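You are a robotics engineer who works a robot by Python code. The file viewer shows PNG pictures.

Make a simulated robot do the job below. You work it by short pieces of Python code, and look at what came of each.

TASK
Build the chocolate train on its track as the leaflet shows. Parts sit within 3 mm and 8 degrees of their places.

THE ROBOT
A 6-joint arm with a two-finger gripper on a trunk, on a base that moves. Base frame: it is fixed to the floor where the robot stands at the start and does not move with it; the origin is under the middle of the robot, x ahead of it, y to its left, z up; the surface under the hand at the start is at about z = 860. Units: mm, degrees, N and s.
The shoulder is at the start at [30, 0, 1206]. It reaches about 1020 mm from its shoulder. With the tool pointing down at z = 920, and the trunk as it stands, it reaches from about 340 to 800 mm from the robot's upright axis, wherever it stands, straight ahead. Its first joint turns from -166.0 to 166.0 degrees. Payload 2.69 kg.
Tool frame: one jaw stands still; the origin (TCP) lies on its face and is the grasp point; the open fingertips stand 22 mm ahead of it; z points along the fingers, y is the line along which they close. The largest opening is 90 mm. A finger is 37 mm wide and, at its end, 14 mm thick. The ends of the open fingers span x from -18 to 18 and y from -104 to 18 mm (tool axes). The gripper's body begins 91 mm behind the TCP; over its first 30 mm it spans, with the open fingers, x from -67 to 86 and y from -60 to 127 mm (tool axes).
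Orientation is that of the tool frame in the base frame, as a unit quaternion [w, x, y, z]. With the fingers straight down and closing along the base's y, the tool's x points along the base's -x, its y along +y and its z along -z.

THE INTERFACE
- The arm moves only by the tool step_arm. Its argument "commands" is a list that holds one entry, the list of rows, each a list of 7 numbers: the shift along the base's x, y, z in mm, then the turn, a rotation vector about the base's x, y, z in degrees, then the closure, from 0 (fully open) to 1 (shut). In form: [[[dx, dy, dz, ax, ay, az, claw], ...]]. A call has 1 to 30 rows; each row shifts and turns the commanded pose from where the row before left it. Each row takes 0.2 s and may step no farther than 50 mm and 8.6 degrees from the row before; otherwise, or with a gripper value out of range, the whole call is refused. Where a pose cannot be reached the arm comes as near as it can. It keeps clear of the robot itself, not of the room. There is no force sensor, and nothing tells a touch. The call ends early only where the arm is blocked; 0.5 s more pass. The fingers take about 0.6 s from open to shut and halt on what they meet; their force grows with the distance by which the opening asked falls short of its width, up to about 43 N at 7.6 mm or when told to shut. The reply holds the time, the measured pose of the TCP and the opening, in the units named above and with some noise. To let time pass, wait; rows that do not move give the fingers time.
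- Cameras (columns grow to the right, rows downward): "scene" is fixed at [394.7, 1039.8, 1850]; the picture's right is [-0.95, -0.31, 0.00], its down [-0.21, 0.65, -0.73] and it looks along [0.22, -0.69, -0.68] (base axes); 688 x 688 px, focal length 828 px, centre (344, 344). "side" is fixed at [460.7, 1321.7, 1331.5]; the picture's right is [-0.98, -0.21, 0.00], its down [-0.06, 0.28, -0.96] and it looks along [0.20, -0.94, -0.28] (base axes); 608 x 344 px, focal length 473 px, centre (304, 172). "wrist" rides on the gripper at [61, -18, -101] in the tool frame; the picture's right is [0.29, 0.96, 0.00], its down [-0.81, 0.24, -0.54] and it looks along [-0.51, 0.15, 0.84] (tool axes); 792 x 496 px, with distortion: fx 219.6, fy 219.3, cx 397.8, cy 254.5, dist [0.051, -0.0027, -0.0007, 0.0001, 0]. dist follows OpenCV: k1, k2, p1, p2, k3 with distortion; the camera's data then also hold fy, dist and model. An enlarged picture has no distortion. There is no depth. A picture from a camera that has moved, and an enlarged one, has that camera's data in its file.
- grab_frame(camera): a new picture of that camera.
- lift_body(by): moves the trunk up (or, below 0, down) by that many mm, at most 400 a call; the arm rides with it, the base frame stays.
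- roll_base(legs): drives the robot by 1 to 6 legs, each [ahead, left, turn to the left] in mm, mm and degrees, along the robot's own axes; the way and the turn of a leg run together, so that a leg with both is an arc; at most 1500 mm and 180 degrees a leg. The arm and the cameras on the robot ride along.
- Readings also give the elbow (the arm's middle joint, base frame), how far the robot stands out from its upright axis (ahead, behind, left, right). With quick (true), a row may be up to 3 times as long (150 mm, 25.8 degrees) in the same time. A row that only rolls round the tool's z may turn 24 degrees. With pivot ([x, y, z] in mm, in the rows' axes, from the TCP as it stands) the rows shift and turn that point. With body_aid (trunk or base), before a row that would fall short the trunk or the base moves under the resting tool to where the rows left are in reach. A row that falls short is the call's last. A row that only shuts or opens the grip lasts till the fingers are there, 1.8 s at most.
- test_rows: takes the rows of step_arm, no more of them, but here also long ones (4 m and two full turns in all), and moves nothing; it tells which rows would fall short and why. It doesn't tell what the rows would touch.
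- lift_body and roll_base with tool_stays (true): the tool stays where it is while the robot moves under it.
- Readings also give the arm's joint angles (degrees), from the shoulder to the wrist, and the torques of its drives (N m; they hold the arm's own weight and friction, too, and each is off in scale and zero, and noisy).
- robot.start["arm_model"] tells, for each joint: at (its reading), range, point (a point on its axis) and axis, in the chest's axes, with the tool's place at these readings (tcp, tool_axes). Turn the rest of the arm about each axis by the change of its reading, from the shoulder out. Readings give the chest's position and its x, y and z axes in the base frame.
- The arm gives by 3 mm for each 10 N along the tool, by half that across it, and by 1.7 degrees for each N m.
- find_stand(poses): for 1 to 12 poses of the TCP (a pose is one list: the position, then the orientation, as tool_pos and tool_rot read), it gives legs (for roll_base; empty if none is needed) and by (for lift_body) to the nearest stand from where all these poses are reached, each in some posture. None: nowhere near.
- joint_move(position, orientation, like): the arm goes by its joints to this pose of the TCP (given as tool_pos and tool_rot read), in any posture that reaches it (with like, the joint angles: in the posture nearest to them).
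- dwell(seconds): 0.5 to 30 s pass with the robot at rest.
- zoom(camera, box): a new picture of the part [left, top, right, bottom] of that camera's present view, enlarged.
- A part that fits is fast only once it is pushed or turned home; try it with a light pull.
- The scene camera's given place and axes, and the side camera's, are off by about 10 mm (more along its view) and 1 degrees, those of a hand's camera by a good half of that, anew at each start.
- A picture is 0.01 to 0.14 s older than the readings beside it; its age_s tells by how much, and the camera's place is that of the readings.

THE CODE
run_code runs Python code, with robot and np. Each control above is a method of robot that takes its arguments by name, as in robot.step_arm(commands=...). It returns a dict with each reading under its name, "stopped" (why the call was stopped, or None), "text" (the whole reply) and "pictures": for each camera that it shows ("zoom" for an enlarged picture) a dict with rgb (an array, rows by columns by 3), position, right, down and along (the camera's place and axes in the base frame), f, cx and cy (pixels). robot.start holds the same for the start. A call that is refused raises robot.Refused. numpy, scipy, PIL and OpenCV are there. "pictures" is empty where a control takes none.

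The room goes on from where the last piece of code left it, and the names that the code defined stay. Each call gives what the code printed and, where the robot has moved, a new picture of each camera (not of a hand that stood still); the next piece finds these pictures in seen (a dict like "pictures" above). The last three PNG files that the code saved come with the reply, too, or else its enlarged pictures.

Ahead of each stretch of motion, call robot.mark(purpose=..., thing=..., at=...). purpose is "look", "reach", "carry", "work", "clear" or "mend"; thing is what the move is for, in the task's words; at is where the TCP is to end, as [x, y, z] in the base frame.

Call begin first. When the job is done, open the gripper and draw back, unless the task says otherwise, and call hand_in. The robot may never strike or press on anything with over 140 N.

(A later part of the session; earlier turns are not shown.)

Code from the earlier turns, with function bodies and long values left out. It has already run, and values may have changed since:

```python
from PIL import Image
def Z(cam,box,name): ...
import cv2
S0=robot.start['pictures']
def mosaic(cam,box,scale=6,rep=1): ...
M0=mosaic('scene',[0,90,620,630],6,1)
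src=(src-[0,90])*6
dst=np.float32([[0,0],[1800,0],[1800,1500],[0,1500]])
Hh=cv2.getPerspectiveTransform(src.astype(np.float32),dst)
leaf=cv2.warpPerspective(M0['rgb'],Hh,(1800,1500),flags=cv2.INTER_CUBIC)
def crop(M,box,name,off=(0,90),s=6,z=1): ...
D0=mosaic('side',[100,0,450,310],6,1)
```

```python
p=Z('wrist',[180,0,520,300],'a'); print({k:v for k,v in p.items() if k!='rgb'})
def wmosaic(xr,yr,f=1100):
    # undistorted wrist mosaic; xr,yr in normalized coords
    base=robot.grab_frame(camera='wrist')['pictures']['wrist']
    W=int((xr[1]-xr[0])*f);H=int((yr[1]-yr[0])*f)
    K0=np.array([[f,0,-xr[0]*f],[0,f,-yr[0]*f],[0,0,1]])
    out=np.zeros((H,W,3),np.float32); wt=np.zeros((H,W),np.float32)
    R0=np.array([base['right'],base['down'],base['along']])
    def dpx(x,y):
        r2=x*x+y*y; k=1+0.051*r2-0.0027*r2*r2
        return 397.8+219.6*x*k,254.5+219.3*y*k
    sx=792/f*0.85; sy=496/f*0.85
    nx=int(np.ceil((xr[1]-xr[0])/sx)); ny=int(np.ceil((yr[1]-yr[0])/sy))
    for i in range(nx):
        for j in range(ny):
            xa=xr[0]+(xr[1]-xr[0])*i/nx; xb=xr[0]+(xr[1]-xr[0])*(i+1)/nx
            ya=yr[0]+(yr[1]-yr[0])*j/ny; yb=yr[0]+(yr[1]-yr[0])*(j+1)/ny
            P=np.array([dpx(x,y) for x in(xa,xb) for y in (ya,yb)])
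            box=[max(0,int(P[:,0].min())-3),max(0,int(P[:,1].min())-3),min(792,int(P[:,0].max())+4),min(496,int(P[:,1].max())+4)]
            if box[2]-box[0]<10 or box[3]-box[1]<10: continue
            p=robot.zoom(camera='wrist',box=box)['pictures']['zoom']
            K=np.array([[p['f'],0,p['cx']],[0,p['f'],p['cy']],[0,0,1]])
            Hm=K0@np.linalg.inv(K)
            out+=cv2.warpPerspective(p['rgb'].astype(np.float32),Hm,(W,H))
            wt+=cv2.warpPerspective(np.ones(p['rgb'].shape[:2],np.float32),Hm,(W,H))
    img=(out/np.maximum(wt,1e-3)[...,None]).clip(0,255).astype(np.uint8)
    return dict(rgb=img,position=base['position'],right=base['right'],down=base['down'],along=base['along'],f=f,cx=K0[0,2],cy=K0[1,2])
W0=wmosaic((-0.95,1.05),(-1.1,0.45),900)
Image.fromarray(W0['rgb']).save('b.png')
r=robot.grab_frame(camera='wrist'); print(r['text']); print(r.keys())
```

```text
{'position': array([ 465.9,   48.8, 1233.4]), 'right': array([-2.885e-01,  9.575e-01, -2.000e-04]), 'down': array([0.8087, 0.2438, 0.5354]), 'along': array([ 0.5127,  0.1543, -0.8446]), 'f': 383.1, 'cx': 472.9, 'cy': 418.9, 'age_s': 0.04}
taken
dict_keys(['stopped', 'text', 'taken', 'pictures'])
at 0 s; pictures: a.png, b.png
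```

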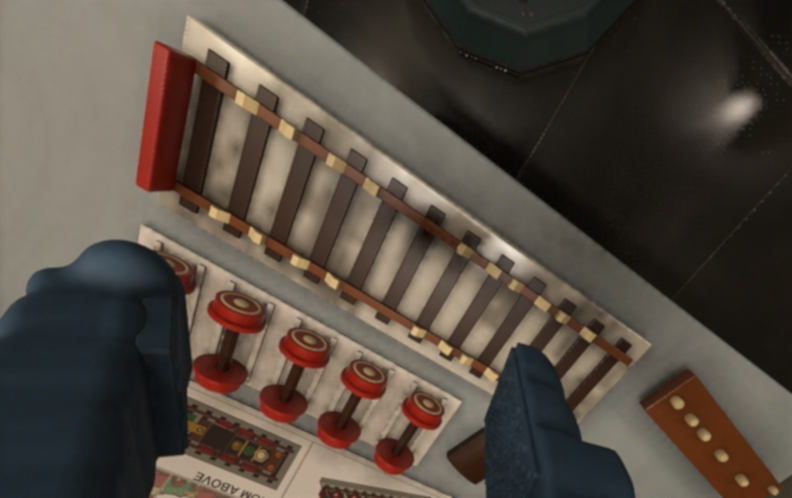

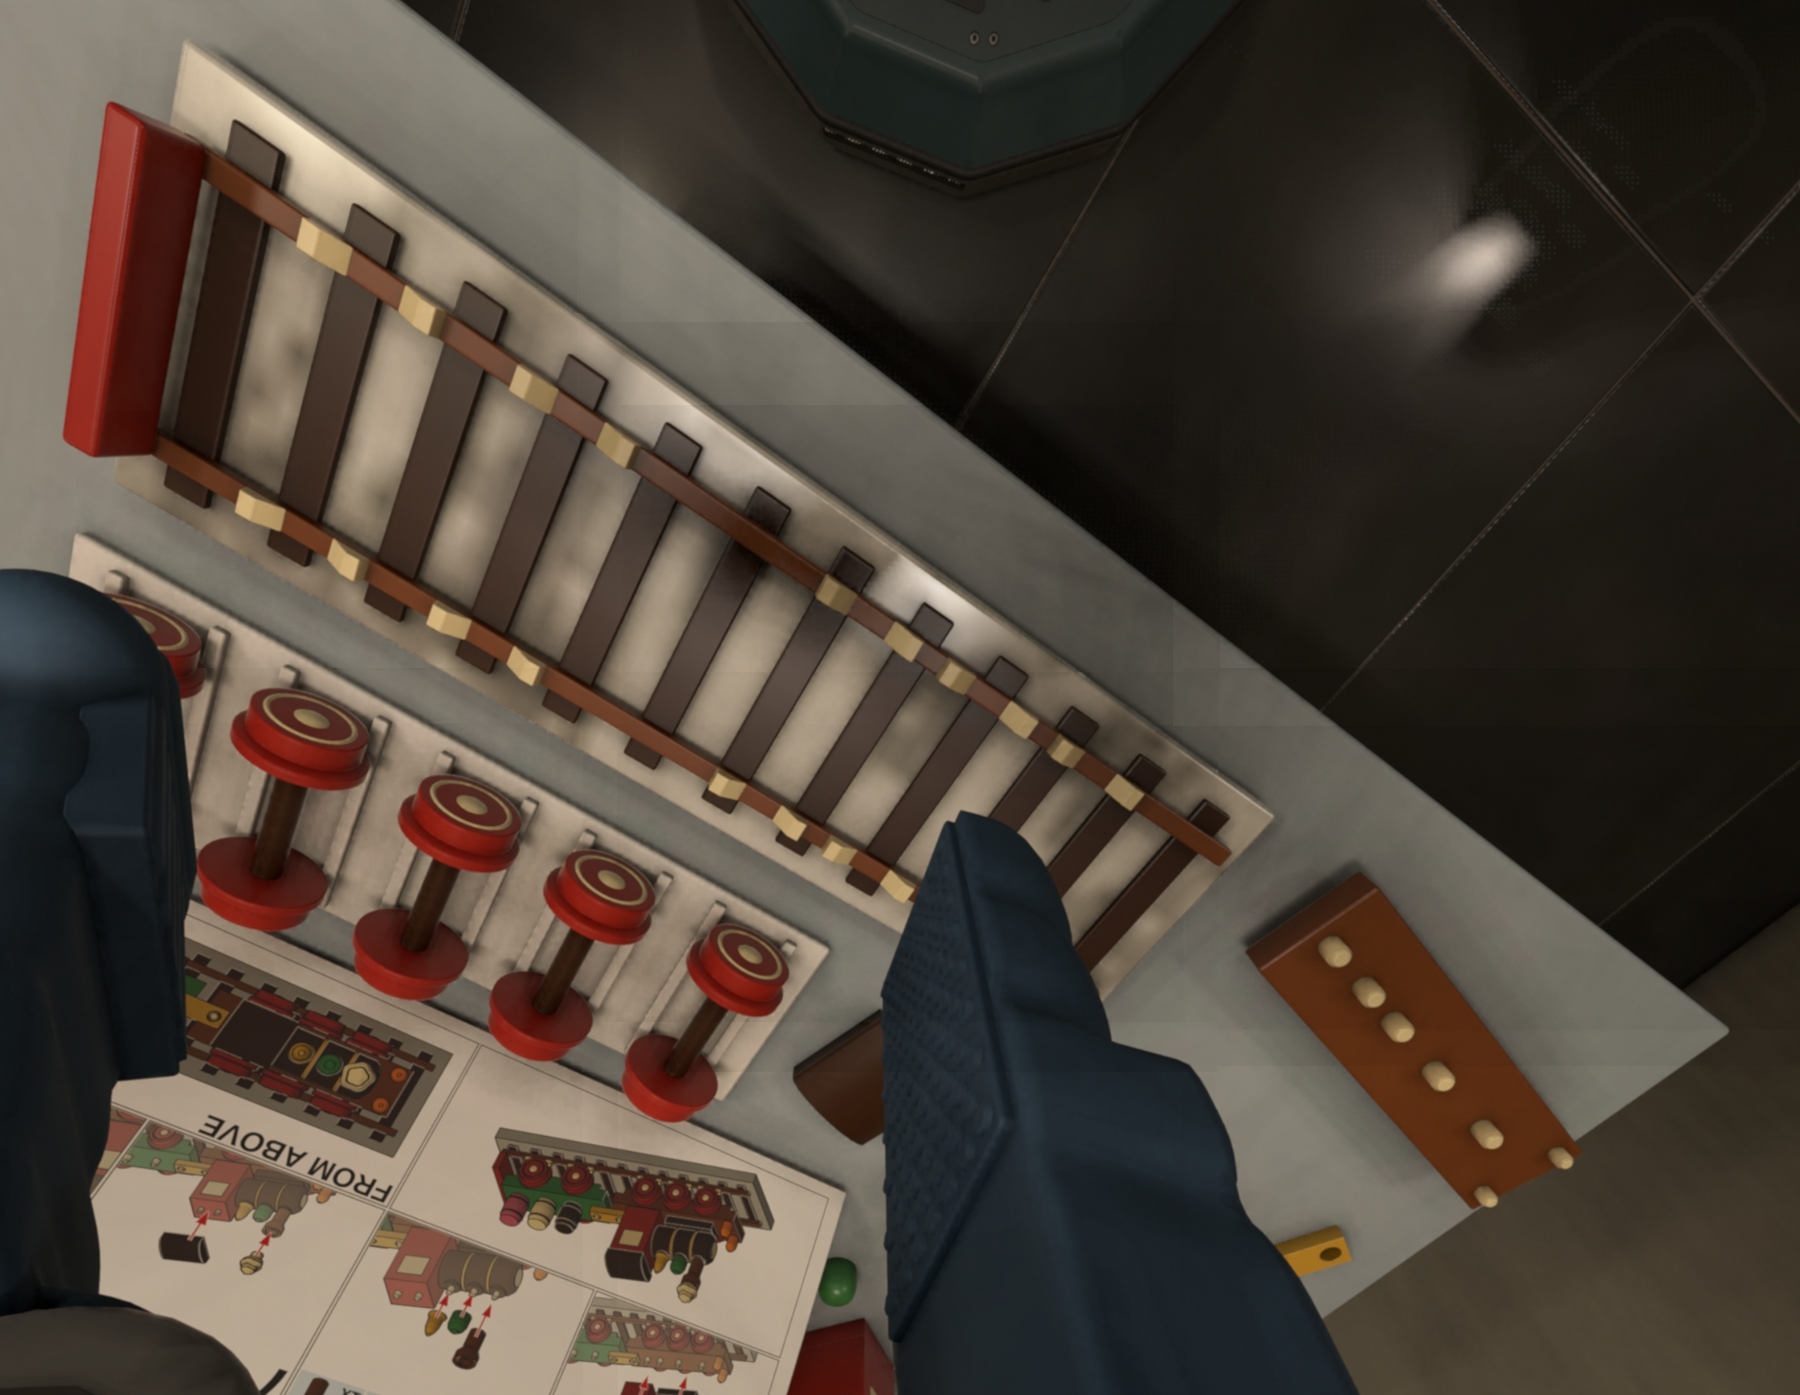

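```python
from scipy.spatial.transform import Rotation as Rot
from scipy.optimize import least_squares
np.set_printoptions(precision=2,suppress=True,linewidth=160)
def orth(R):
    u,s,v=np.linalg.svd(R); return u@v
def camR(c): return orth(np.array([c['right'],c['down'],c['along']]))  # world->cam
def q2R(q): return Rot.from_quat([q[1],q[2],q[3],q[0]]).as_matrix()
SA=lambda x,y:('S',x+1740,y+810); SB=lambda x,y:('S',x+240,y+1290); SC=lambda x,y:('S',x+1080,y+2040)
DA=lambda x,y:('D',x+120,y+990); DB=lambda x,y:('D',x/1.5+1020,y/1.5+840); WW=lambda x,y:('W0',x,y)
OBS={
'T1':[SA(252,1135),DB(397,662)],'T2':[SA(676,1345),DB(820,740),WW(1274,817)],'T3':[SA(1385,442),DB(1248,323),WW(187,41)],'T4':[SA(1010,296),WW(116,484)],
'Y1':[SA(390,862),DB(470,565),WW(829,947)],'Y2':[SA(942,266),DB(839,289),WW(77,534)],'Y3':[SA(77,713),DB(167,512)],
'H1':[SA(434,716),DB(494,452),WW(750,954)],'H2':[SA(556,587),DB(579,397),WW(611,880)],'H3':[SA(664,475),DB(651,343),WW(471,803)],'H4':[SA(771,362),DB(721,294),WW(310,718)],'H5':[SA(871,257),DB(786,249)],
'B1':[SC(1117,159),DA(1327,333),WW(1340,955)],'B2':[SC(1033,222),DA(1283,355),WW(1374,996)],'B3':[SC(955,282),DA(1242,376),WW(1402,1030)],'B4':[SC(835,373),DA(1178,408),WW(1443,1079)],'B5':[SC(677,495),DA(1091,453),WW(1492,1138)],'B6':[SC(483,559),DA(971,486),WW(1489,1198)],'B7':[SC(592,663),DA(1054,517),WW(1565,1160)],
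'G1':[SB(404,591),DA(326,280)],'G2':[SB(485,681),DA(382,305)],'G3':[SB(568,775),DA(441,332)],'G4':[SB(656,871),DA(503,360)],
'C1':[SB(717,165),DA(513,86)],'C2':[SB(813,142),DA(570,78)],
'O1':[SB(1108,732),DA(793,254)],'O2':[SB(1196,661),DA(841,231)],'O3':[SB(1282,594),DA(888,210)],
'K1':[SC(161,339),DA(731,468)],'K2':[SC(213,448),DA(774,503),WW(1330,1253)],
}
VIEWS={'S':M0,'D':D0,'W0':W0}
def corr(c,x,kind):
    # x: 3 rot (deg, cam frame), 3 transl (cam frame)
    R=camR(c); R2=Rot.from_rotvec(np.radians(x[:3])).as_matrix()@R
    return dict(R=R2,p=np.array(c['position'])+R.T@x[3:6],f=c['f'],cx=c['cx'],cy=c['cy'])
def proj(C,P):
    q=(np.asarray(P,float)-C['p'])@C['R'].T
    return np.stack([C['f']*q[...,0]/q[...,2]+C['cx'],C['f']*q[...,1]/q[...,2]+C['cy']],-1)
def ray(C,u,v):
    d=C['R'].T@np.array([(u-C['cx'])/C['f'],(v-C['cy'])/C['f'],1]); return d/np.linalg.norm(d)
def onz(C,u,v,z):
    d=ray(C,u,v); return C['p']+d*(z-C['p'][2])/d[2]
def tri(L):
    A=np.zeros((3,3));b=np.zeros(3)
    for C,u,v in L:
        d=ray(C,u,v);Pm=np.eye(3)-np.outer(d,d);A+=Pm;b+=Pm@C['p']
    return np.linalg.solve(A,b)
LEVEL=[['T1','T2','T3','T4'],['Y1','Y2','Y3'],['H1','H2','H3','H4','H5'],['B1','B2','B3','B4','B5','G1','G2','G3','G4'],['B6','B7'],['C1','C2'],['O1','O2','O3'],['K1','K2']]
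def BA():
    names=list(OBS)
    def cams(x): return {k:corr(v,x[{'S':0,'D':6,'W':12}[k[0]]:][:6],k[0]) for k,v in VIEWS.items()}
    C=cams(np.zeros(18))
    P0=np.array([tri([(C[k],u,v) for k,u,v in OBS[n]]) for n in names])
    def res(x):
        C=cams(x);P=dict(zip(names,x[18:].reshape(-1,3)));r=[]
        for n in names:
            for k,u,v in OBS[n]: r+=list((proj(C[k],P[n])-[u,v])/1.5)
        for g in LEVEL:
            z=np.array([P[n][2] for n in g]); r+=list((z-z.mean())/0.2)
        r+=list(x[:18]/np.array([.7,.7,.7,7,7,12]*2+[.4,.4,.4,3.5,3.5,5]))
        return np.array(r)
    s=least_squares(res,np.r_[np.zeros(18),P0.ravel()],loss='soft_l1')
    return s.x[:18],cams(s.x),dict(zip(names,s.x[18:].reshape(-1,3))),s
X,CAM,PT,s=BA()
print(X.reshape(3,6),np.sqrt(np.mean(s.fun**2)))
for n in PT: print(n,PT[n],[ (k,np.round(proj(CAM[k],PT[n])-[u,v],1).tolist()) for k,u,v in OBS[n]])
```

```text
[[ 0.   -0.33  0.32  2.12  2.66 -1.38]
 [ 0.44 -0.04 -0.28 -1.18 -1.84  1.05]
 [-0.19  0.58  0.24 -0.27  0.19  0.32]] 0.36950294942075024
T1 [670.77 215.24 879.99] [('S', [0.0, -0.1]), ('D', [-0.0, 0.3])]
T2 [547.65 248.76 880.  ] [('S', [-1.8, -0.7]), ('D', [0.5, 0.8]), ('W0', [0.6, -3.8])]
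T3 [ 434.04 -160.49  879.97] [('S', [-0.3, -0.4]), ('D', [0.1, -0.3]), ('W0', [0.3, -0.2])]
T4 [ 557.3  -194.34  879.98] [('S', [-0.3, -0.5]), ('W0', [0.3, -0.4])]
Y1 [670.89  92.66 864.52] [('S', [0.5, 0.7]), ('D', [-0.2, -0.7]), ('W0', [-0.5, 0.7])]
Y2 [ 583.64 -221.64  864.56] [('S', [0.2, 0.9]), ('D', [0.5, 1.5]), ('W0', [-1.0, 1.1])]
Y3 [775.32  62.8  864.51] [('S', [-0.0, 0.3]), ('D', [-0.0, -1.4])]
H1 [669.63  57.17 889.59] [('S', [-0.2, 0.4]), ('D', [-0.6, -0.2]), ('W0', [-0.3, -1.2])]
H2 [651.98  -6.58 889.53] [('S', [0.1, 0.1]), ('D', [-1.0, -2.4]), ('W0', [0.3, -0.7])]
H3 [635.19 -65.38 889.53] [('S', [0.6, -0.7]), ('D', [0.0, 0.3]), ('W0', [0.4, 0.9])]
H4 [ 618.11 -126.94  889.56] [('S', [-0.0, -0.2]), ('D', [0.2, 0.5]), ('W0', [0.0, 0.1])]
H5 [ 601.12 -187.47  889.57] [('S', [-0.0, -0.2]), ('D', [0.1, 0.8])]
B1 [590.85 296.26 901.11] [('S', [0.3, 0.1]), ('D', [-0.1, -0.5]), ('W0', [0.1, 0.4])]
B2 [604.44 321.35 901.15] [('S', [0.1, 0.6]), ('D', [0.0, -0.4]), ('W0', [-0.7, 0.1])]
B3 [616.67 344.16 901.1 ] [('S', [0.3, 0.0]), ('D', [0.0, -0.3]), ('W0', [0.1, 0.8])]
B4 [634.99 378.26 901.14] [('S', [0.5, 0.1]), ('D', [-0.2, 0.3]), ('W0', [-0.3, 1.0])]
B5 [658.17 422.08 901.17] [('S', [-0.0, 0.2]), ('D', [0.0, 0.2]), ('W0', [-0.5, -0.2])]
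B6 [694.7  450.33 898.37] [('S', [-0.1, -0.1]), ('D', [0.4, -0.2]), ('W0', [0.2, 0.6])]
B7 [661.16 468.38 898.43] [('S', [0.0, 0.1]), ('D', [-0.2, 0.2]), ('W0', [-0.3, -0.4])]
G1 [1002.07  321.76  901.14] [('S', [0.1, 0.0]), ('D', [-0.2, -0.0])]
G2 [967.02 342.77 901.14] [('S', [-0.1, -0.1]), ('D', [0.1, 0.3])]
G3 [931.96 364.09 901.14] [('S', [0.1, -0.0]), ('D', [-0.2, 0.1])]
G4 [896.79 384.88 901.13] [('S', [-0.2, 0.1]), ('D', [0.2, -0.2])]
C1 [972.44 191.2  945.61] [('S', [-0.2, -0.1]), ('D', [0.4, 0.2])]
C2 [952.09 174.72 945.6 ] [('S', [-0.1, -0.0]), ('D', [0.2, -0.1])]
O1 [796.37 332.97 932.33] [('S', [0.3, 0.0]), ('D', [-0.4, 0.1])]
O2 [785.27 304.92 932.32] [('S', [0.0, -0.0]), ('D', [-0.0, 0.1])]
O3 [773.73 277.5  932.31] [('S', [0.1, 0.1]), ('D', [-0.1, -0.4])]
K1 [801.49 398.91 871.11] [('S', [-0.1, -0.1]), ('D', [0.2, 0.1])]
K2 [776.34 424.16 871.1 ] [('S', [-0.3, -0.7]), ('D', [-0.0, 0.5]), ('W0', [1.0, -1.0])]
at 0 s; pictures: none, as the robot has not moved
```

```python
TC=np.mean([PT[k] for k in['T1','T2','T3','T4']],0)
uu=(PT['T1']+PT['T2']-PT['T3']-PT['T4']);uu[2]=0;uu/=np.linalg.norm(uu); vv=np.array([uu[1],-uu[0],0])
print(TC,uu,np.degrees(np.arctan2(uu[1],uu[0])))
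def T2B(u,v,z): return np.array([TC[0],TC[1],0])+u*uu+v*vv+np.array([0,0,z])
def B2T(P): d=np.asarray(P)-TC; return np.array([d@uu,d@vv,P[2]])
for n in PT: print(n,B2T(PT[n]))
def ortho(img,C,ur,vr,z,s=4,grid=10):
    # picture: right = -u (as the leaflet), up = +v
    U=np.arange(ur[1],ur[0],-1/s);V=np.arange(vr[1],vr[0],-1/s)
    UU,VV=np.meshgrid(U,V)
    P=np.array([TC[0],TC[1],0])+UU[...,None]*uu+VV[...,None]*vv+np.array([0,0,z])
    m=proj(C,P).astype(np.float32)
    o=cv2.remap(img,m[...,0],m[...,1],cv2.INTER_CUBIC)
    if grid:
        for u in range(int(np.ceil(ur[0]/grid))*grid,int(ur[1]),grid):
            x=int(round((ur[1]-u)*s)); big=u%(5*grid)==0
            cv2.line(o,(x,0),(x,14 if big else 7),(0,255,255),1)
            if big: cv2.putText(o,str(u),(x-12,28),0,0.45,(0,255,255),1)
        for v in range(int(np.ceil(vr[0]/grid))*grid,int(vr[1]),grid):
            y=int(round((vr[1]-v)*s)); big=v%(5*grid)==0
            cv2.line(o,(0,y),(14 if big else 7,y),(0,255,255),1)
            if big: cv2.putText(o,str(v),(16,y+4),0,0.45,(0,255,255),1)
    return o
Image.fromarray(ortho(M0['rgb'],CAM['S'],(-350,560),(-130,480),860,2)).save('a.png')
a=ortho(M0['rgb'],CAM['S'],(-225,225),(-75,75),890,4);b=ortho(W0['rgb'],CAM['W0'],(-225,225),(-75,75),890,4)
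Image.fromarray(np.vstack([a,b])).save('b.png')
```

```text
[552.44  27.29 879.99] [0.27 0.96 0.  ] 74.49989148966995
T1 [212.74  63.8  879.99]
T2 [212.14 -63.8  880.  ]
T3 [-212.6   -63.91  879.97]
T4 [-212.28   63.91  879.98]
Y1 [ 94.65  96.67 864.52]
Y2 [-231.54   96.59  864.56]
Y3 [ 93.77 205.29 864.51]
H1 [ 60.1  104.94 889.59]
H2 [ -6.04 104.97 889.53]
H3 [-67.19 104.5  889.53]
H4 [-131.07  104.5   889.56]
H5 [-193.94  104.3   889.57]
B1 [269.45 -34.87 901.11]
B2 [297.26 -28.48 901.15]
B3 [322.5  -22.78 901.1 ]
B4 [360.26 -14.24 901.14]
B5 [408.68  -3.61 901.17]
B6 [445.67  24.03 898.37]
B7 [454.1  -13.11 898.43]
G1 [403.91 354.59 901.14]
G2 [414.8  315.2  901.14]
G3 [425.97 275.71 901.14]
G4 [436.61 236.26 901.13]
C1 [270.19 360.92 945.61]
C2 [248.87 345.72 945.6 ]
O1 [359.75 153.37 932.33]
O2 [329.75 150.17 932.32]
O3 [300.24 146.37 932.31]
K1 [424.65 140.68 871.11]
K2 [442.27 109.7  871.1 ]
at 0 s; pictures: a.png, b.png
```

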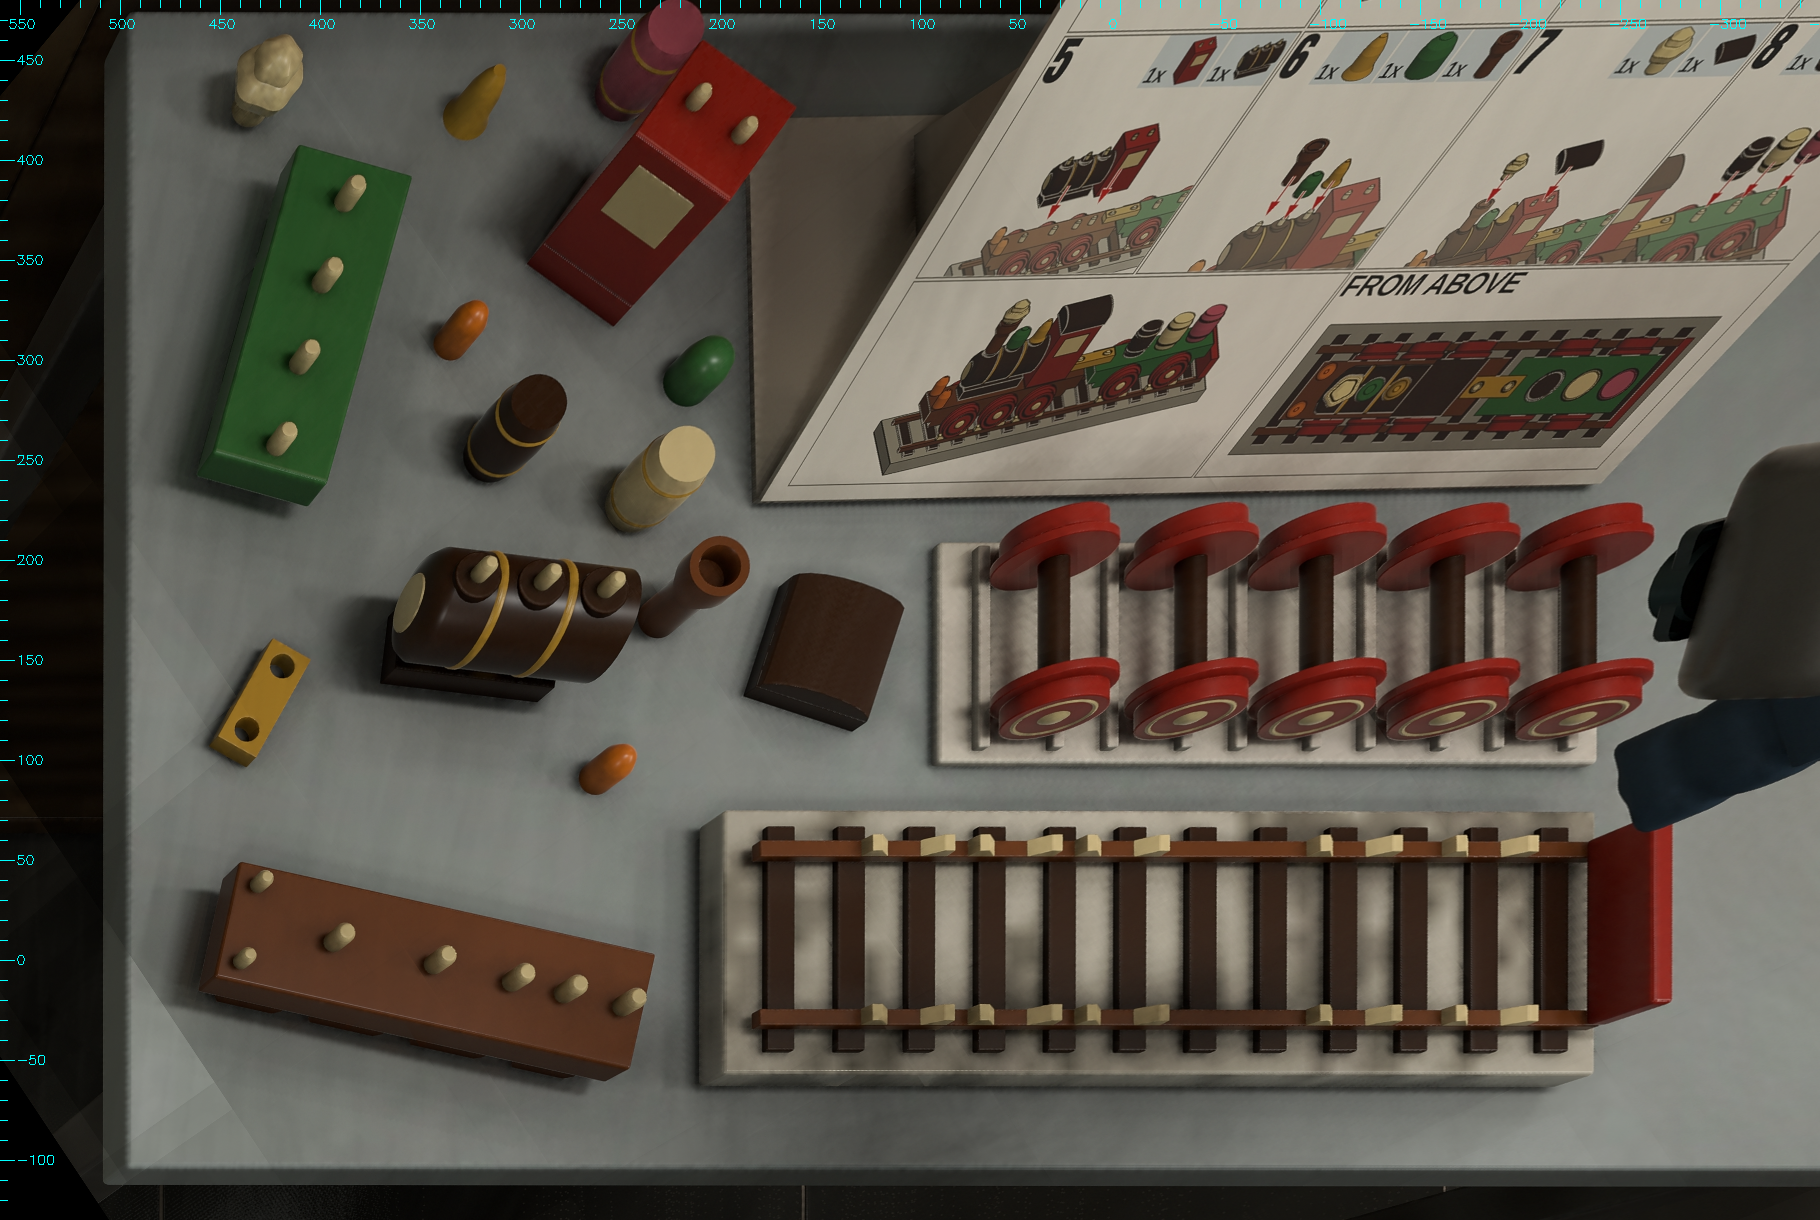

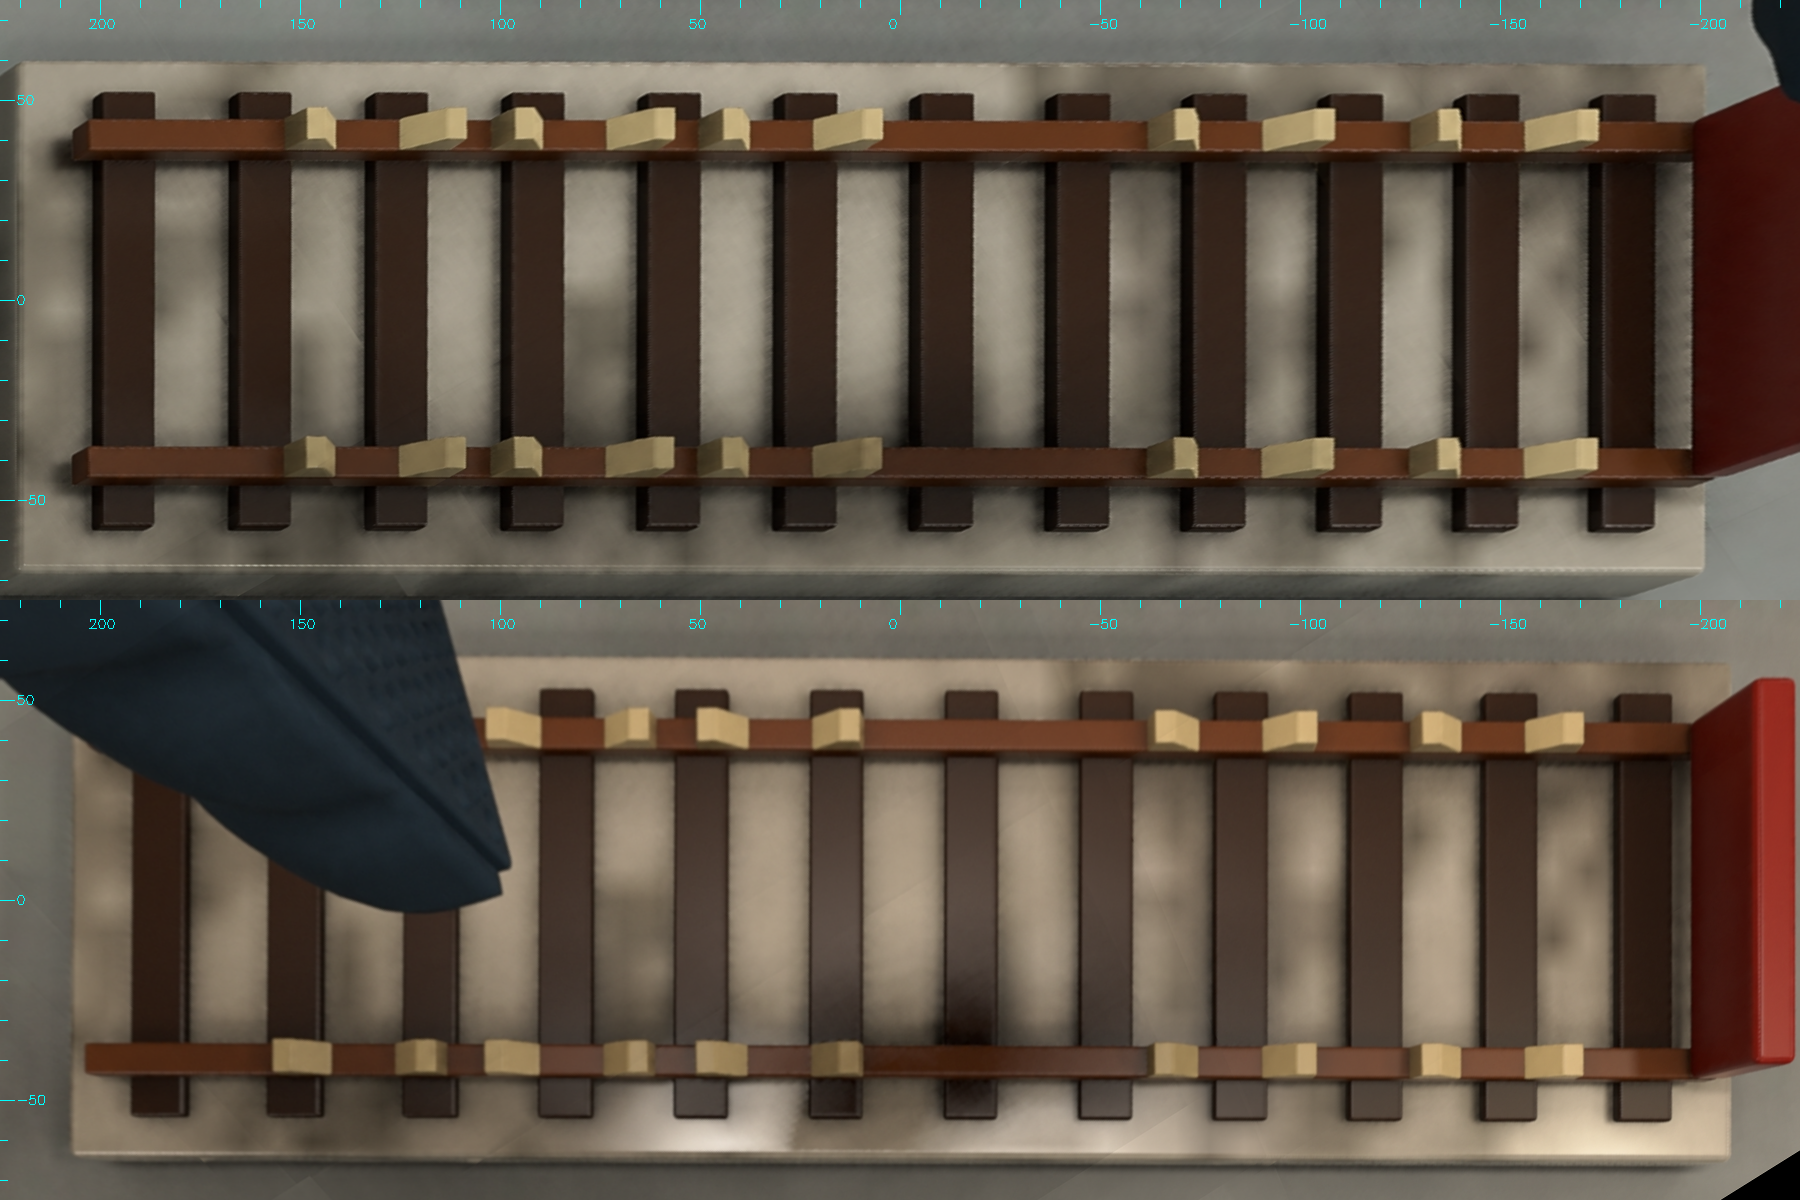

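```python
def T3(*L):
    P=tri([(CAM[k],u,v) for k,u,v in L]); e=max(np.linalg.norm(proj(CAM[k],P)-[u,v]) for k,u,v in L); return B2T(P),round(e,1)
Sf=lambda x,y:('S',x*6,(y-90)*6); Df=lambda x,y:('D',(x-100)*6,y*6)
E={'br1':[SC(425,589),DA(933,513)],'br2':[SC(587,738),DA(1057,560)],'br3':[SC(1228,234),DA(1401,371)],'br4':[SC(1065,105),DA(1283,335)],'br2low':[SC(587,784),DA(1057,603)],
'gr1':[SB(273,631),DA(239,313)],'gr2':[SB(466,527),DA(357,274)],'gr3':[SB(782,871),DA(581,376)],'gr4':[SB(585,990),DA(460,420)],'gr4low':[SB(594,1033),DA(461,461)],
'cb1':[SB(652,138),DA(470,92)],'cb2':[SB(845,93),DA(583,74)],'cb3':[SB(886,212),DA(618,103)],'cb4':[SB(693,259),DA(502,122)],'cb4low':[SB(730,463),DA(513,285)],'cb3low':[SB(919,417),DA(625,268)],
'bo1':[SB(1154,972),DA(817,437)],'bo2':[SB(1373,793),DA(940,374)],'bo3':[SB(1063,905),DA(752,416)],'bo2top':[SB(1371,759),DA(939,343)],'boface':[SB(1068,867),DA(766,350)],
'ro1':[SB(1595,544),DA(1052,286)],'ro2':[SB(1759,452),DA(1141,257)],'ro3':[SB(1471,428),DA(966,260)],'ro1top':[SB(1595,517),DA(1052,268)],'ro2top':[SB(1759,429),DA(1141,237)],
'k1':[SC(105,328),DA(694,467)],'k2':[SC(189,296),DA(746,453)],'k3':[SC(271,461),DA(814,506)],'k4':[SC(185,497),DA(761,521)],'k4low':[SC(190,518),DA(762,543)],
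'T2low':[SA(673,1388),DB(820,797)],'T1low':[SA(251,1178),DB(397,715)],
'pinktop':[SB(604,153),DA(427,149)],'whitetop':[SB(1182,430),DA(799,213)],'darktop':[SB(935,553),DA(659,256)],'chimtop':[SB(1378,475),DA(926,215)],'belltop':[SB(441,356),DA(333,227)],
'smoketop':[SB(128,572),DA(146,289)],'lampAtop':[SB(736,549),DA(526,281)],'lampBtop':[SB(1557,720),DA(1053,311)],'dometop':[SB(1079,322),DA(722,204)],
'leafTL':[Sf(173.5,212),Df(215.7,108)],'leafTR':[Sf(322.5,105.5),Df(288,90.7)],'leafBL':[Sf(261.3,369),Df(265.5,202.5)],
'tabA':[Sf(318,615),Df(326,289)],'tabB':[Sf(17,428),Df(112,232)],'tabC':[Sf(596,239),Df(440,163)],
}
EP={}
for n,L in E.items(): EP[n],e=T3(*L); print(n,EP[n],e)
for nm,(x,y) in {'wallfoot1':(100,680),'leg foot front':(300,688),'leg foot rear':(507,500)}.items():
    k,u,v=Sf(x,y); print(nm,B2T(onz(CAM['S'],u,v,0)))
print(B2T([0,0,0]),B2T(CAM['S']['p']),B2T(CAM['D']['p']))
crop(M0,[360,90,560,290],'a')
```

```text
br1 [455.07  34.12 889.84] 0.3
br2 [465.64 -20.14 889.34] 1.3
br3 [265.8  -64.81 889.23] 0.0
br4 [253.98  -9.73 889.4 ] 1.2
br2low [467.94 -21.12 874.63] 1.7
gr1 [426.5  381.92 889.73] 0.1
gr2 [372.37 366.73 890.41] 0.9
gr3 [412.47 218.95 888.44] 1.0
gr4 [467.18 233.15 889.06] 0.4
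gr4low [467.52 233.73 872.22] 0.2
cb1 [265.87 390.01 937.45] 0.4
cb2 [223.42 358.26 938.45] 0.7
cb3 [254.58 315.4  939.84] 0.5
cb4 [296.14 346.94 938.56] 0.3
cb4low [297.8  346.24 862.58] 1.2
cb3low [253.81 317.01 860.32] 0.6
bo1 [371.11 137.48 862.4 ] 0.1
bo2 [292.67 128.26 860.46] 0.8
bo3 [367.82 169.9  863.31] 1.2
bo2top [292.98 127.97 874.44] 0.0
boface [378.08 155.02 898.52] 0.2
ro1 [189.74 130.93 862.21] 0.1
ro2 [133.53 114.94 859.32] 0.1
ro3 [169.15 187.64 857.58] 1.5
ro1top [187.12 132.42 869.64] 0.4
ro2top [134.44 114.4  869.51] 0.1
k1 [429.43 154.32 870.67] 0.2
k2 [410.75 143.52 870.89] 0.1
k3 [437.68  95.46 871.27] 0.5
k4 [457.05 105.56 871.59] 0.6
k4low [456.63 105.7  862.6 ] 0.1
T2low [212.68 -64.56 863.93] 0.9
T1low [213.88  63.29 864.43] 0.3
pinktop [249.6  432.12 898.41] 0.6
whitetop [245.16 226.52 899.13] 1.6
darktop [316.34 250.78 899.5 ] 0.7
chimtop [232.53 169.56 903.63] 0.1
belltop [327.59 420.89 887.48] 0.0
smoketop [436.34 422.76 896.45] 0.3
lampAtop [335.14 306.63 884.71] 1.7
lampBtop [262.43  90.81 884.29] 0.4
dometop [217.3  287.28 884.11] 2.2
leafTL [ 185.63  377.22 1124.41] 5.9
leafTR [-227.66  382.32 1124.74] 1.7
leafBL [192.65 220.65 876.67] 4.9
tabA [ 496.12 -103.27  857.58] 9.2
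tabB [498.22 469.18 860.67] 6.9
tabC [-503.53 -102.5   853.82] 0.9
wallfoot1 [522.03 493.2    0.  ]
leg foot front [285.39 104.11   0.  ]
leg foot rear [-448.44  -62.68    0.  ]
[-173.94 -525.05    0.  ] [ 934.72 -425.91 1849.  ] [1222.   -432.57 1332.97]
at 0 s; pictures: a.png
```

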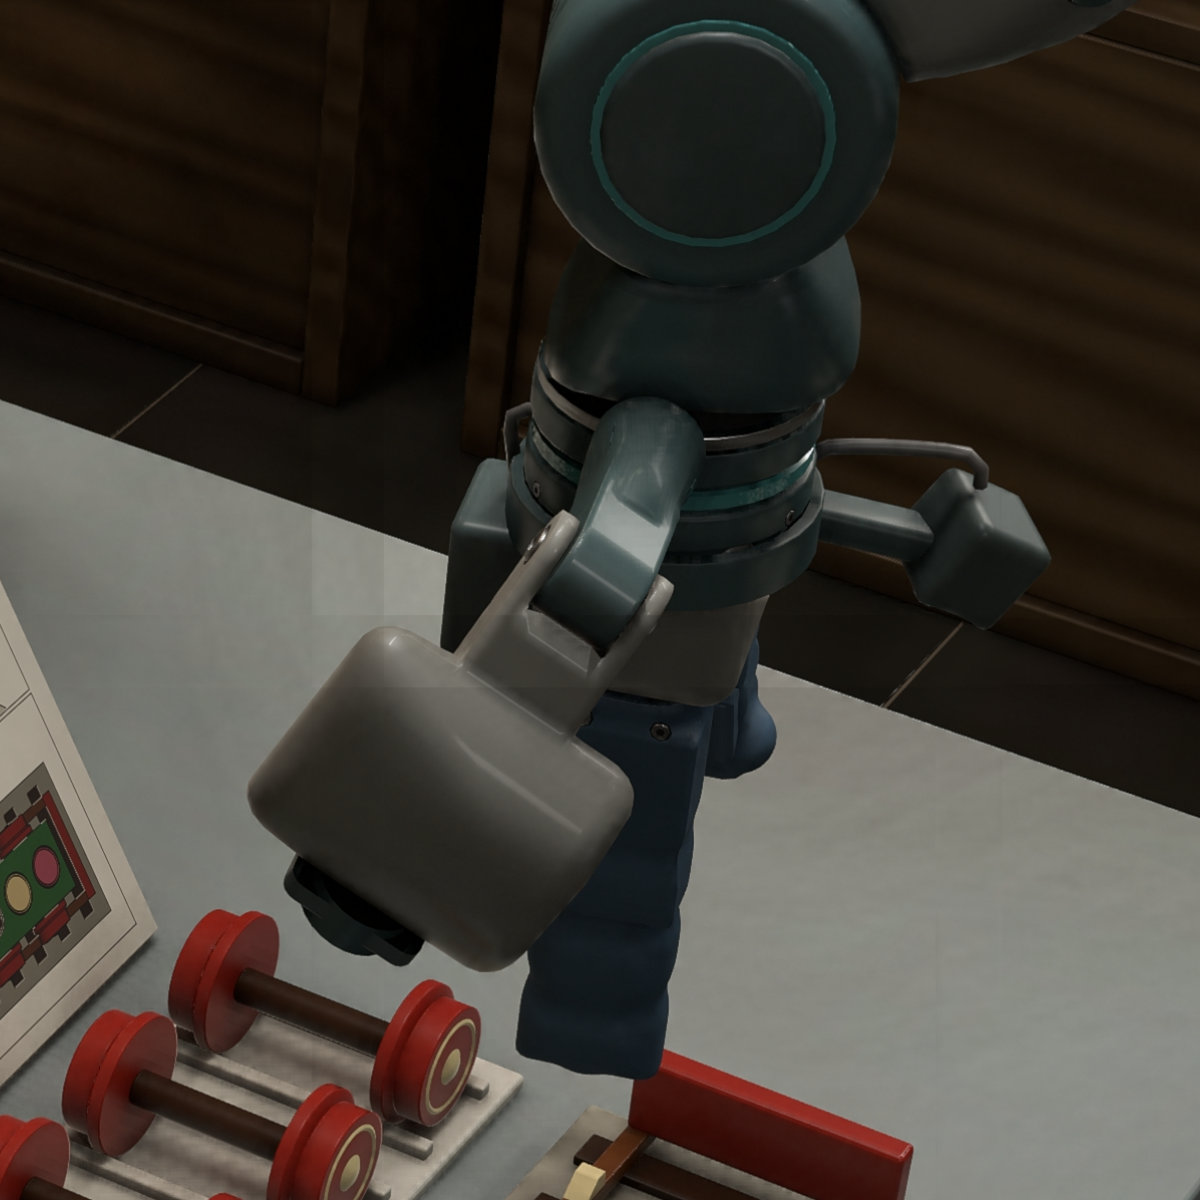

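```python
p0=np.array(robot.start['tool_pos']);R0=q2R(robot.start['tool_rot'])
SG=lambda x,y:('S',x+2160,y); DG=lambda x,y:('D',x+1380,y)
for n,L in {'tipL':[SG(517,1050),DG(256,699)],'tipR':[SG(660,1075),DG(337,702)],'boxbot':[SG(485,970),DG(265,502)],'boxleft':[SG(250,800),DG(127,425)],'boxright':[SG(632,795),DG(338,378)],'lens':[SG(405,963),DG(210,495)],'mov':[SG(775,740),DG(359,605)],'cam':[SG(985,627),DG(484,409)],'camout':[SG(1048,557),DG(514,365)],'screw':[SG(659,731),DG(326,459)]}.items():
    P=tri([(CAM[k],u,v) for k,u,v in L]); print(n,R0.T@(P-p0),[np.round(proj(CAM[k],P)-[u,v],1) for k,u,v in L])
# fixed jaw face in the wrist picture
Cw=CAM['W0']
Ct=dict(Cw);Ct['R']=Cw['R']@R0;Ct['p']=R0.T@(Cw['p']-p0);print(Ct['p'])
def ony(C,u,v,y):
    d=ray(C,u,v); return C['p']+d*(y-C['p'][1])/d[1]
for uv in [(953,822),(883,990),(1003,1120),(893,1335),(965,812)]: print(uv,ony(Ct,*uv,0))
for r_ in [250,280,300,320,340,800,810,820]:
    t=robot.test_rows(commands=[[[r_-p0[0],-p0[1],930-p0[2],0,0,0,0]]]); print(r_,t['text'])
```

```text
tipL [-13.16  18.11  20.18] [array([-1.9, -0.6]), array([1.1, 0.2])]
tipR [21.62 16.07 20.78] [array([-1.8, -0.6]), array([1.1, 0.2])]
boxbot [ -6.34 117.33 -75.71] [array([-1.2, -0.4]), array([0.7, 0.1])]
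boxleft [ -61.62  112.36 -104.31] [array([-2.2, -0.6]), array([1.2, 0.2])]
boxright [  19.58  112.07 -123.13] [array([-0.8, -0.2]), array([0.5, 0.1])]
lens [-25.04 123.52 -78.38] [array([-12. ,  -3.5]), array([6.7, 1.2])]
mov [ 25.75 -93.88  -5.54] [array([-1.2, -0.4]), array([0.7, 0.1])]
cam [  77.04   -7.52 -102.53] [array([-2.3, -0.7]), array([1.3, 0.2])]
camout [  88.05  -11.09 -120.68] [array([-0.7, -0.2]), array([0.4, 0. ])]
screw [ 12.69  29.11 -84.25] [array([-0.4, -0.1]), array([0.2, 0. ])]
[  60.31  -18.66 -101.32]
(953, 822) [ 29.57   0.   -13.83]
(883, 990) [  5.98   0.   -10.45]
(1003, 1120) [ 27.99   0.   -58.71]
(893, 1335) [  6.08   0.   -58.52]
(965, 812) [ 32.15   0.   -17.43]
250 would fall short: row 1 (row 1: joint 3 at its end (1 is at the shoulder); short by 100.0 mm and 0.0 degrees; the last pose is in reach with the trunk moved by -250.0 mm; with body_aid the robot looks for a place from which the rows are in reach)
280 would fall short: row 1 (row 1: joint 3 at its end (1 is at the shoulder); short by 66.0 mm and 0.0 degrees; the last pose is in reach with the trunk moved by 150.0 mm; with body_aid the robot looks for a place from which the rows are in reach)
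300 would fall short: row 1 (row 1: joint 3 at its end (1 is at the shoulder); short by 41.0 mm and 0.0 degrees; the last pose is in reach with the trunk moved by 100.0 mm; with body_aid the robot looks for a place from which the rows are in reach)
320 would fall short: row 1 (row 1: joint 3 at its end (1 is at the shoulder); short by 13.0 mm and 0.0 degrees; the last pose is in reach with the trunk moved by 50.0 mm; with body_aid the robot looks for a place from which the rows are in reach)
340 every row is in reach
800 every row is in reach
810 every row is in reach
820 would fall short: row 1 (row 1: the arm is stretched; short by 8.0 mm and 0.0 degrees; no clear posture reaches the last pose from here; it does with the base 100.0 mm ahead and 0.0 to the left; it does with the tool turned by [0.0, -15.0, 0.0] degrees about the base axes; with body_aid the robot looks for a place from which the rows are in reach)
at 0 s; pictures: scene, wrist, side
```

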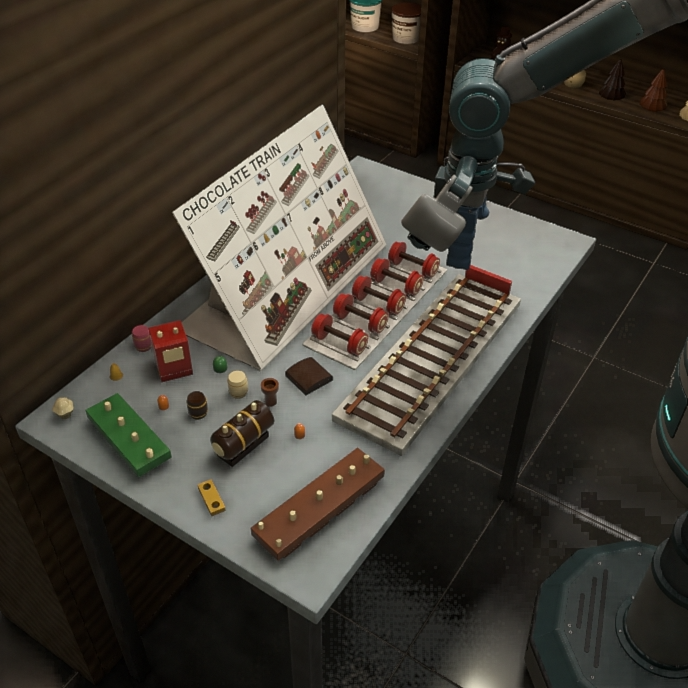

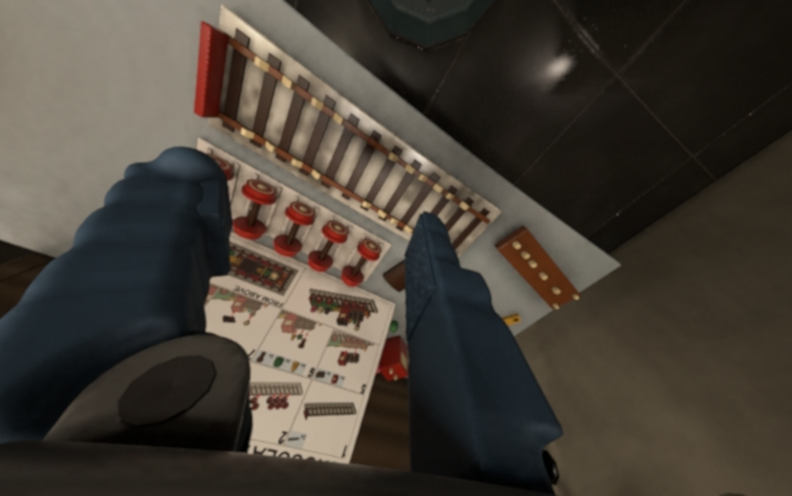

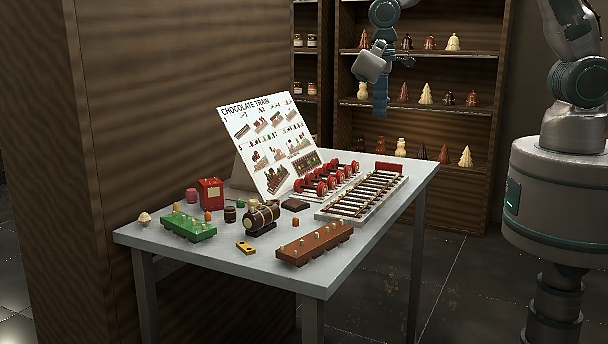

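```python
from scipy.spatial.transform import Slerp
AU=np.degrees(np.arctan2(uu[1],uu[0]))
def RY(a,tilt=0,pitch=0):
    # a: base angle of tool +y; tilt: turn about tool x; pitch: turn about tool y
    y=np.array([np.cos(np.radians(a)),np.sin(np.radians(a)),0]);z=np.array([0,0,-1.]);x=np.cross(y,z)
    return np.c_[x,y,z]@Rot.from_euler('x',tilt,degrees=True).as_matrix()@Rot.from_euler('y',pitch,degrees=True).as_matrix()
ST=dict(p=p0.copy(),R=RY(90),c=0.0,last=robot.start)
LOG=[]
def cl(w): return float(np.clip(1-w/90,0,1))
def plan(wps,acc=14):
    # wps: dicts p,[R],[c],[v max mm per row on the way to it],[r blend]
    P=[ST['p']];Rs=[ST['R']];Cs=[ST['c']];V=[];B=[]
    for w in wps:
        P.append(np.array(w.get('p',P[-1]),float));Rs.append(w.get('R',Rs[-1]));Cs.append(w.get('c',Cs[-1]));V.append(w.get('v',45));B.append(w.get('r',25))
    n=len(wps);seg=[]
    L=[max(np.linalg.norm(P[i+1]-P[i]),1e-6) for i in range(n)]
    sl=Slerp(np.arange(n+1),Rot.from_matrix(np.array(Rs)))
    ts=np.linspace(0,n,n*300+1);pos=np.array([np.interp(ts,np.arange(n+1),np.array(P)[:,k]) for k in range(3)]).T
    for i in range(1,n):
        r=min(B[i-1],L[i-1]*0.5,L[i]*0.5)
        if r<0.5: continue
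        ta=i-r/L[i-1];tb=i+r/L[i];A=P[i]+(P[i-1]-P[i])*r/L[i-1];Bq=P[i]+(P[i+1]-P[i])*r/L[i]
        m=(ts>ta)&(ts<tb);s=np.where(ts[m]<i,0.5*(ts[m]-ta)/(i-ta),0.5+0.5*(ts[m]-i)/(tb-i))[:,None]
        pos[m]=(1-s)**2*A+2*s*(1-s)*P[i]+s*s*Bq
    rot=sl(ts);cs=np.interp(ts,np.arange(n+1),Cs)
    d=np.linalg.norm(np.diff(pos,axis=0),axis=1);da=np.degrees((rot[1:]*rot[:-1].inv()).magnitude());dc=np.abs(np.diff(cs))
    ds=np.maximum.reduce([d,da*45/8.0,dc*20,np.full_like(d,1e-6)])
    vm=np.array(V,float)[np.minimum(ts[:-1].astype(int),n-1)];vm=np.r_[vm,vm[-1]];v=vm.copy();v[0]=min(v[0],3);v[-1]=min(v[-1],2)
    for i in range(1,len(v)): v[i]=min(v[i],np.sqrt(v[i-1]**2+2*acc*ds[i-1]))
    for i in range(len(v)-2,-1,-1): v[i]=min(v[i],np.sqrt(v[i+1]**2+2*acc*ds[i]))
    T=np.r_[0,np.cumsum(ds/((v[1:]+v[:-1])/2))];N=max(1,int(np.ceil(T[-1])))
    tk=np.interp(np.arange(N+1)*T[-1]/N,T,ts).clip(0,n)
    pk=np.array([np.interp(tk,ts,pos[:,k]) for k in range(3)]).T;rk=sl(tk);ck=np.interp(tk,ts,cs)
    rows=[[*(pk[i+1]-pk[i]),*np.degrees((rk[i+1]*rk[i].inv()).as_rotvec()),ck[i+1]] for i in range(N)]
    return [[float(x) for x in r] for r in rows]
def send(rows):
    for i in range(0,len(rows),30):
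        ch=rows[i:i+30]
        r=robot.step_arm(commands=[ch]);ST['last']=r
        for q in ch:
            ST['p']=ST['p']+np.array(q[:3]);ST['R']=Rot.from_rotvec(np.radians(q[3:6])).as_matrix()@ST['R'];ST['c']=q[6]
        LOG.append((ST['p'].copy(),ST['R'].copy(),r))
        if r['stopped']: print('STOPPED',r['text']); raise RuntimeError('stopped')
    rep(r); return r
def rep(r):
    p=np.array(r['tool_pos']);R=q2R(r['tool_rot'])
    print('t',r['clock'],'tcp',p,'uvz',B2T(p),'err',p-ST['p'],'rot err',np.degrees(Rot.from_matrix(R@ST['R'].T).as_rotvec()),'grip',r['grip_width'],'tq',r['joint torques'])
def go(wps,test=True,**k):
    rows=plan(wps,**k)
    if test and len(rows)<=30:
        t=robot.test_rows(commands=[rows])
        if 'every row is in reach' not in t['text']: print(t['text']); raise RuntimeError('reach')
    return send(rows)
tgt=T2B(70.5,151,965)
robot.mark(purpose='reach',thing='wheelset 1',at=T2B(70.5,151,901).tolist())
r=go([dict(p=T2B(70.5,151,1020),R=RY(AU),c=cl(30),r=50),dict(p=tgt)])
print(r['text'])
W1=wmosaic((-0.95,1.05),(-1.1,0.9),900)
Image.fromarray(W1['rgb']).save('a.png')
S1=mosaic('scene',[240,170,440,380],6);Image.fromarray(S1['rgb']).save('b.png')
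D1=mosaic('side',[250,70,390,220],6);Image.fromarray(D1['rgb']).save('c.png')
```

```text
t 3.0 tcp [716.   54.3 967.4] uvz [ 69.73 150.39 967.4 ] err [-0.79 -0.58  2.4 ] rot err [-0.02 -0.11 -0.13] grip 29.6 tq [1.59, -32.55, 0.52, -10.64, 0.12, 0.14, -0.19]
clock: 3.0
tool_pos: [716.0, 54.3, 967.4]
tool_rot: [0.001, 0.136, 0.991, 0.0]
grip_width: 29.6
joint angles: [-4.5, 56.1, 0.0, 70.5, 0.1, 53.0, 20.1]
joint torques: [1.59, -32.55, 0.52, -10.64, 0.12, 0.14, -0.19]
elbow: [388.3, 29.1, 1397.8]
joints allow a turn about the tool's z of: [150.0, -190.0]
trunk travel left (down, up): [-275.0, 265.0]
robot x, y, heading: [-1.5, -1.8, -0.1]
stands out: [825.0, 270.0, 270.0, 270.0]
chest position: [4.7, 1.4, 1206.0]
chest axes: [[1.0, 0.0, -0.004], [0.0, 1.0, -0.0003], [0.004, 0.0003, 1.0]]
at 3 s; pictures: scene, wrist, side, a.png, b.png, c.png
```

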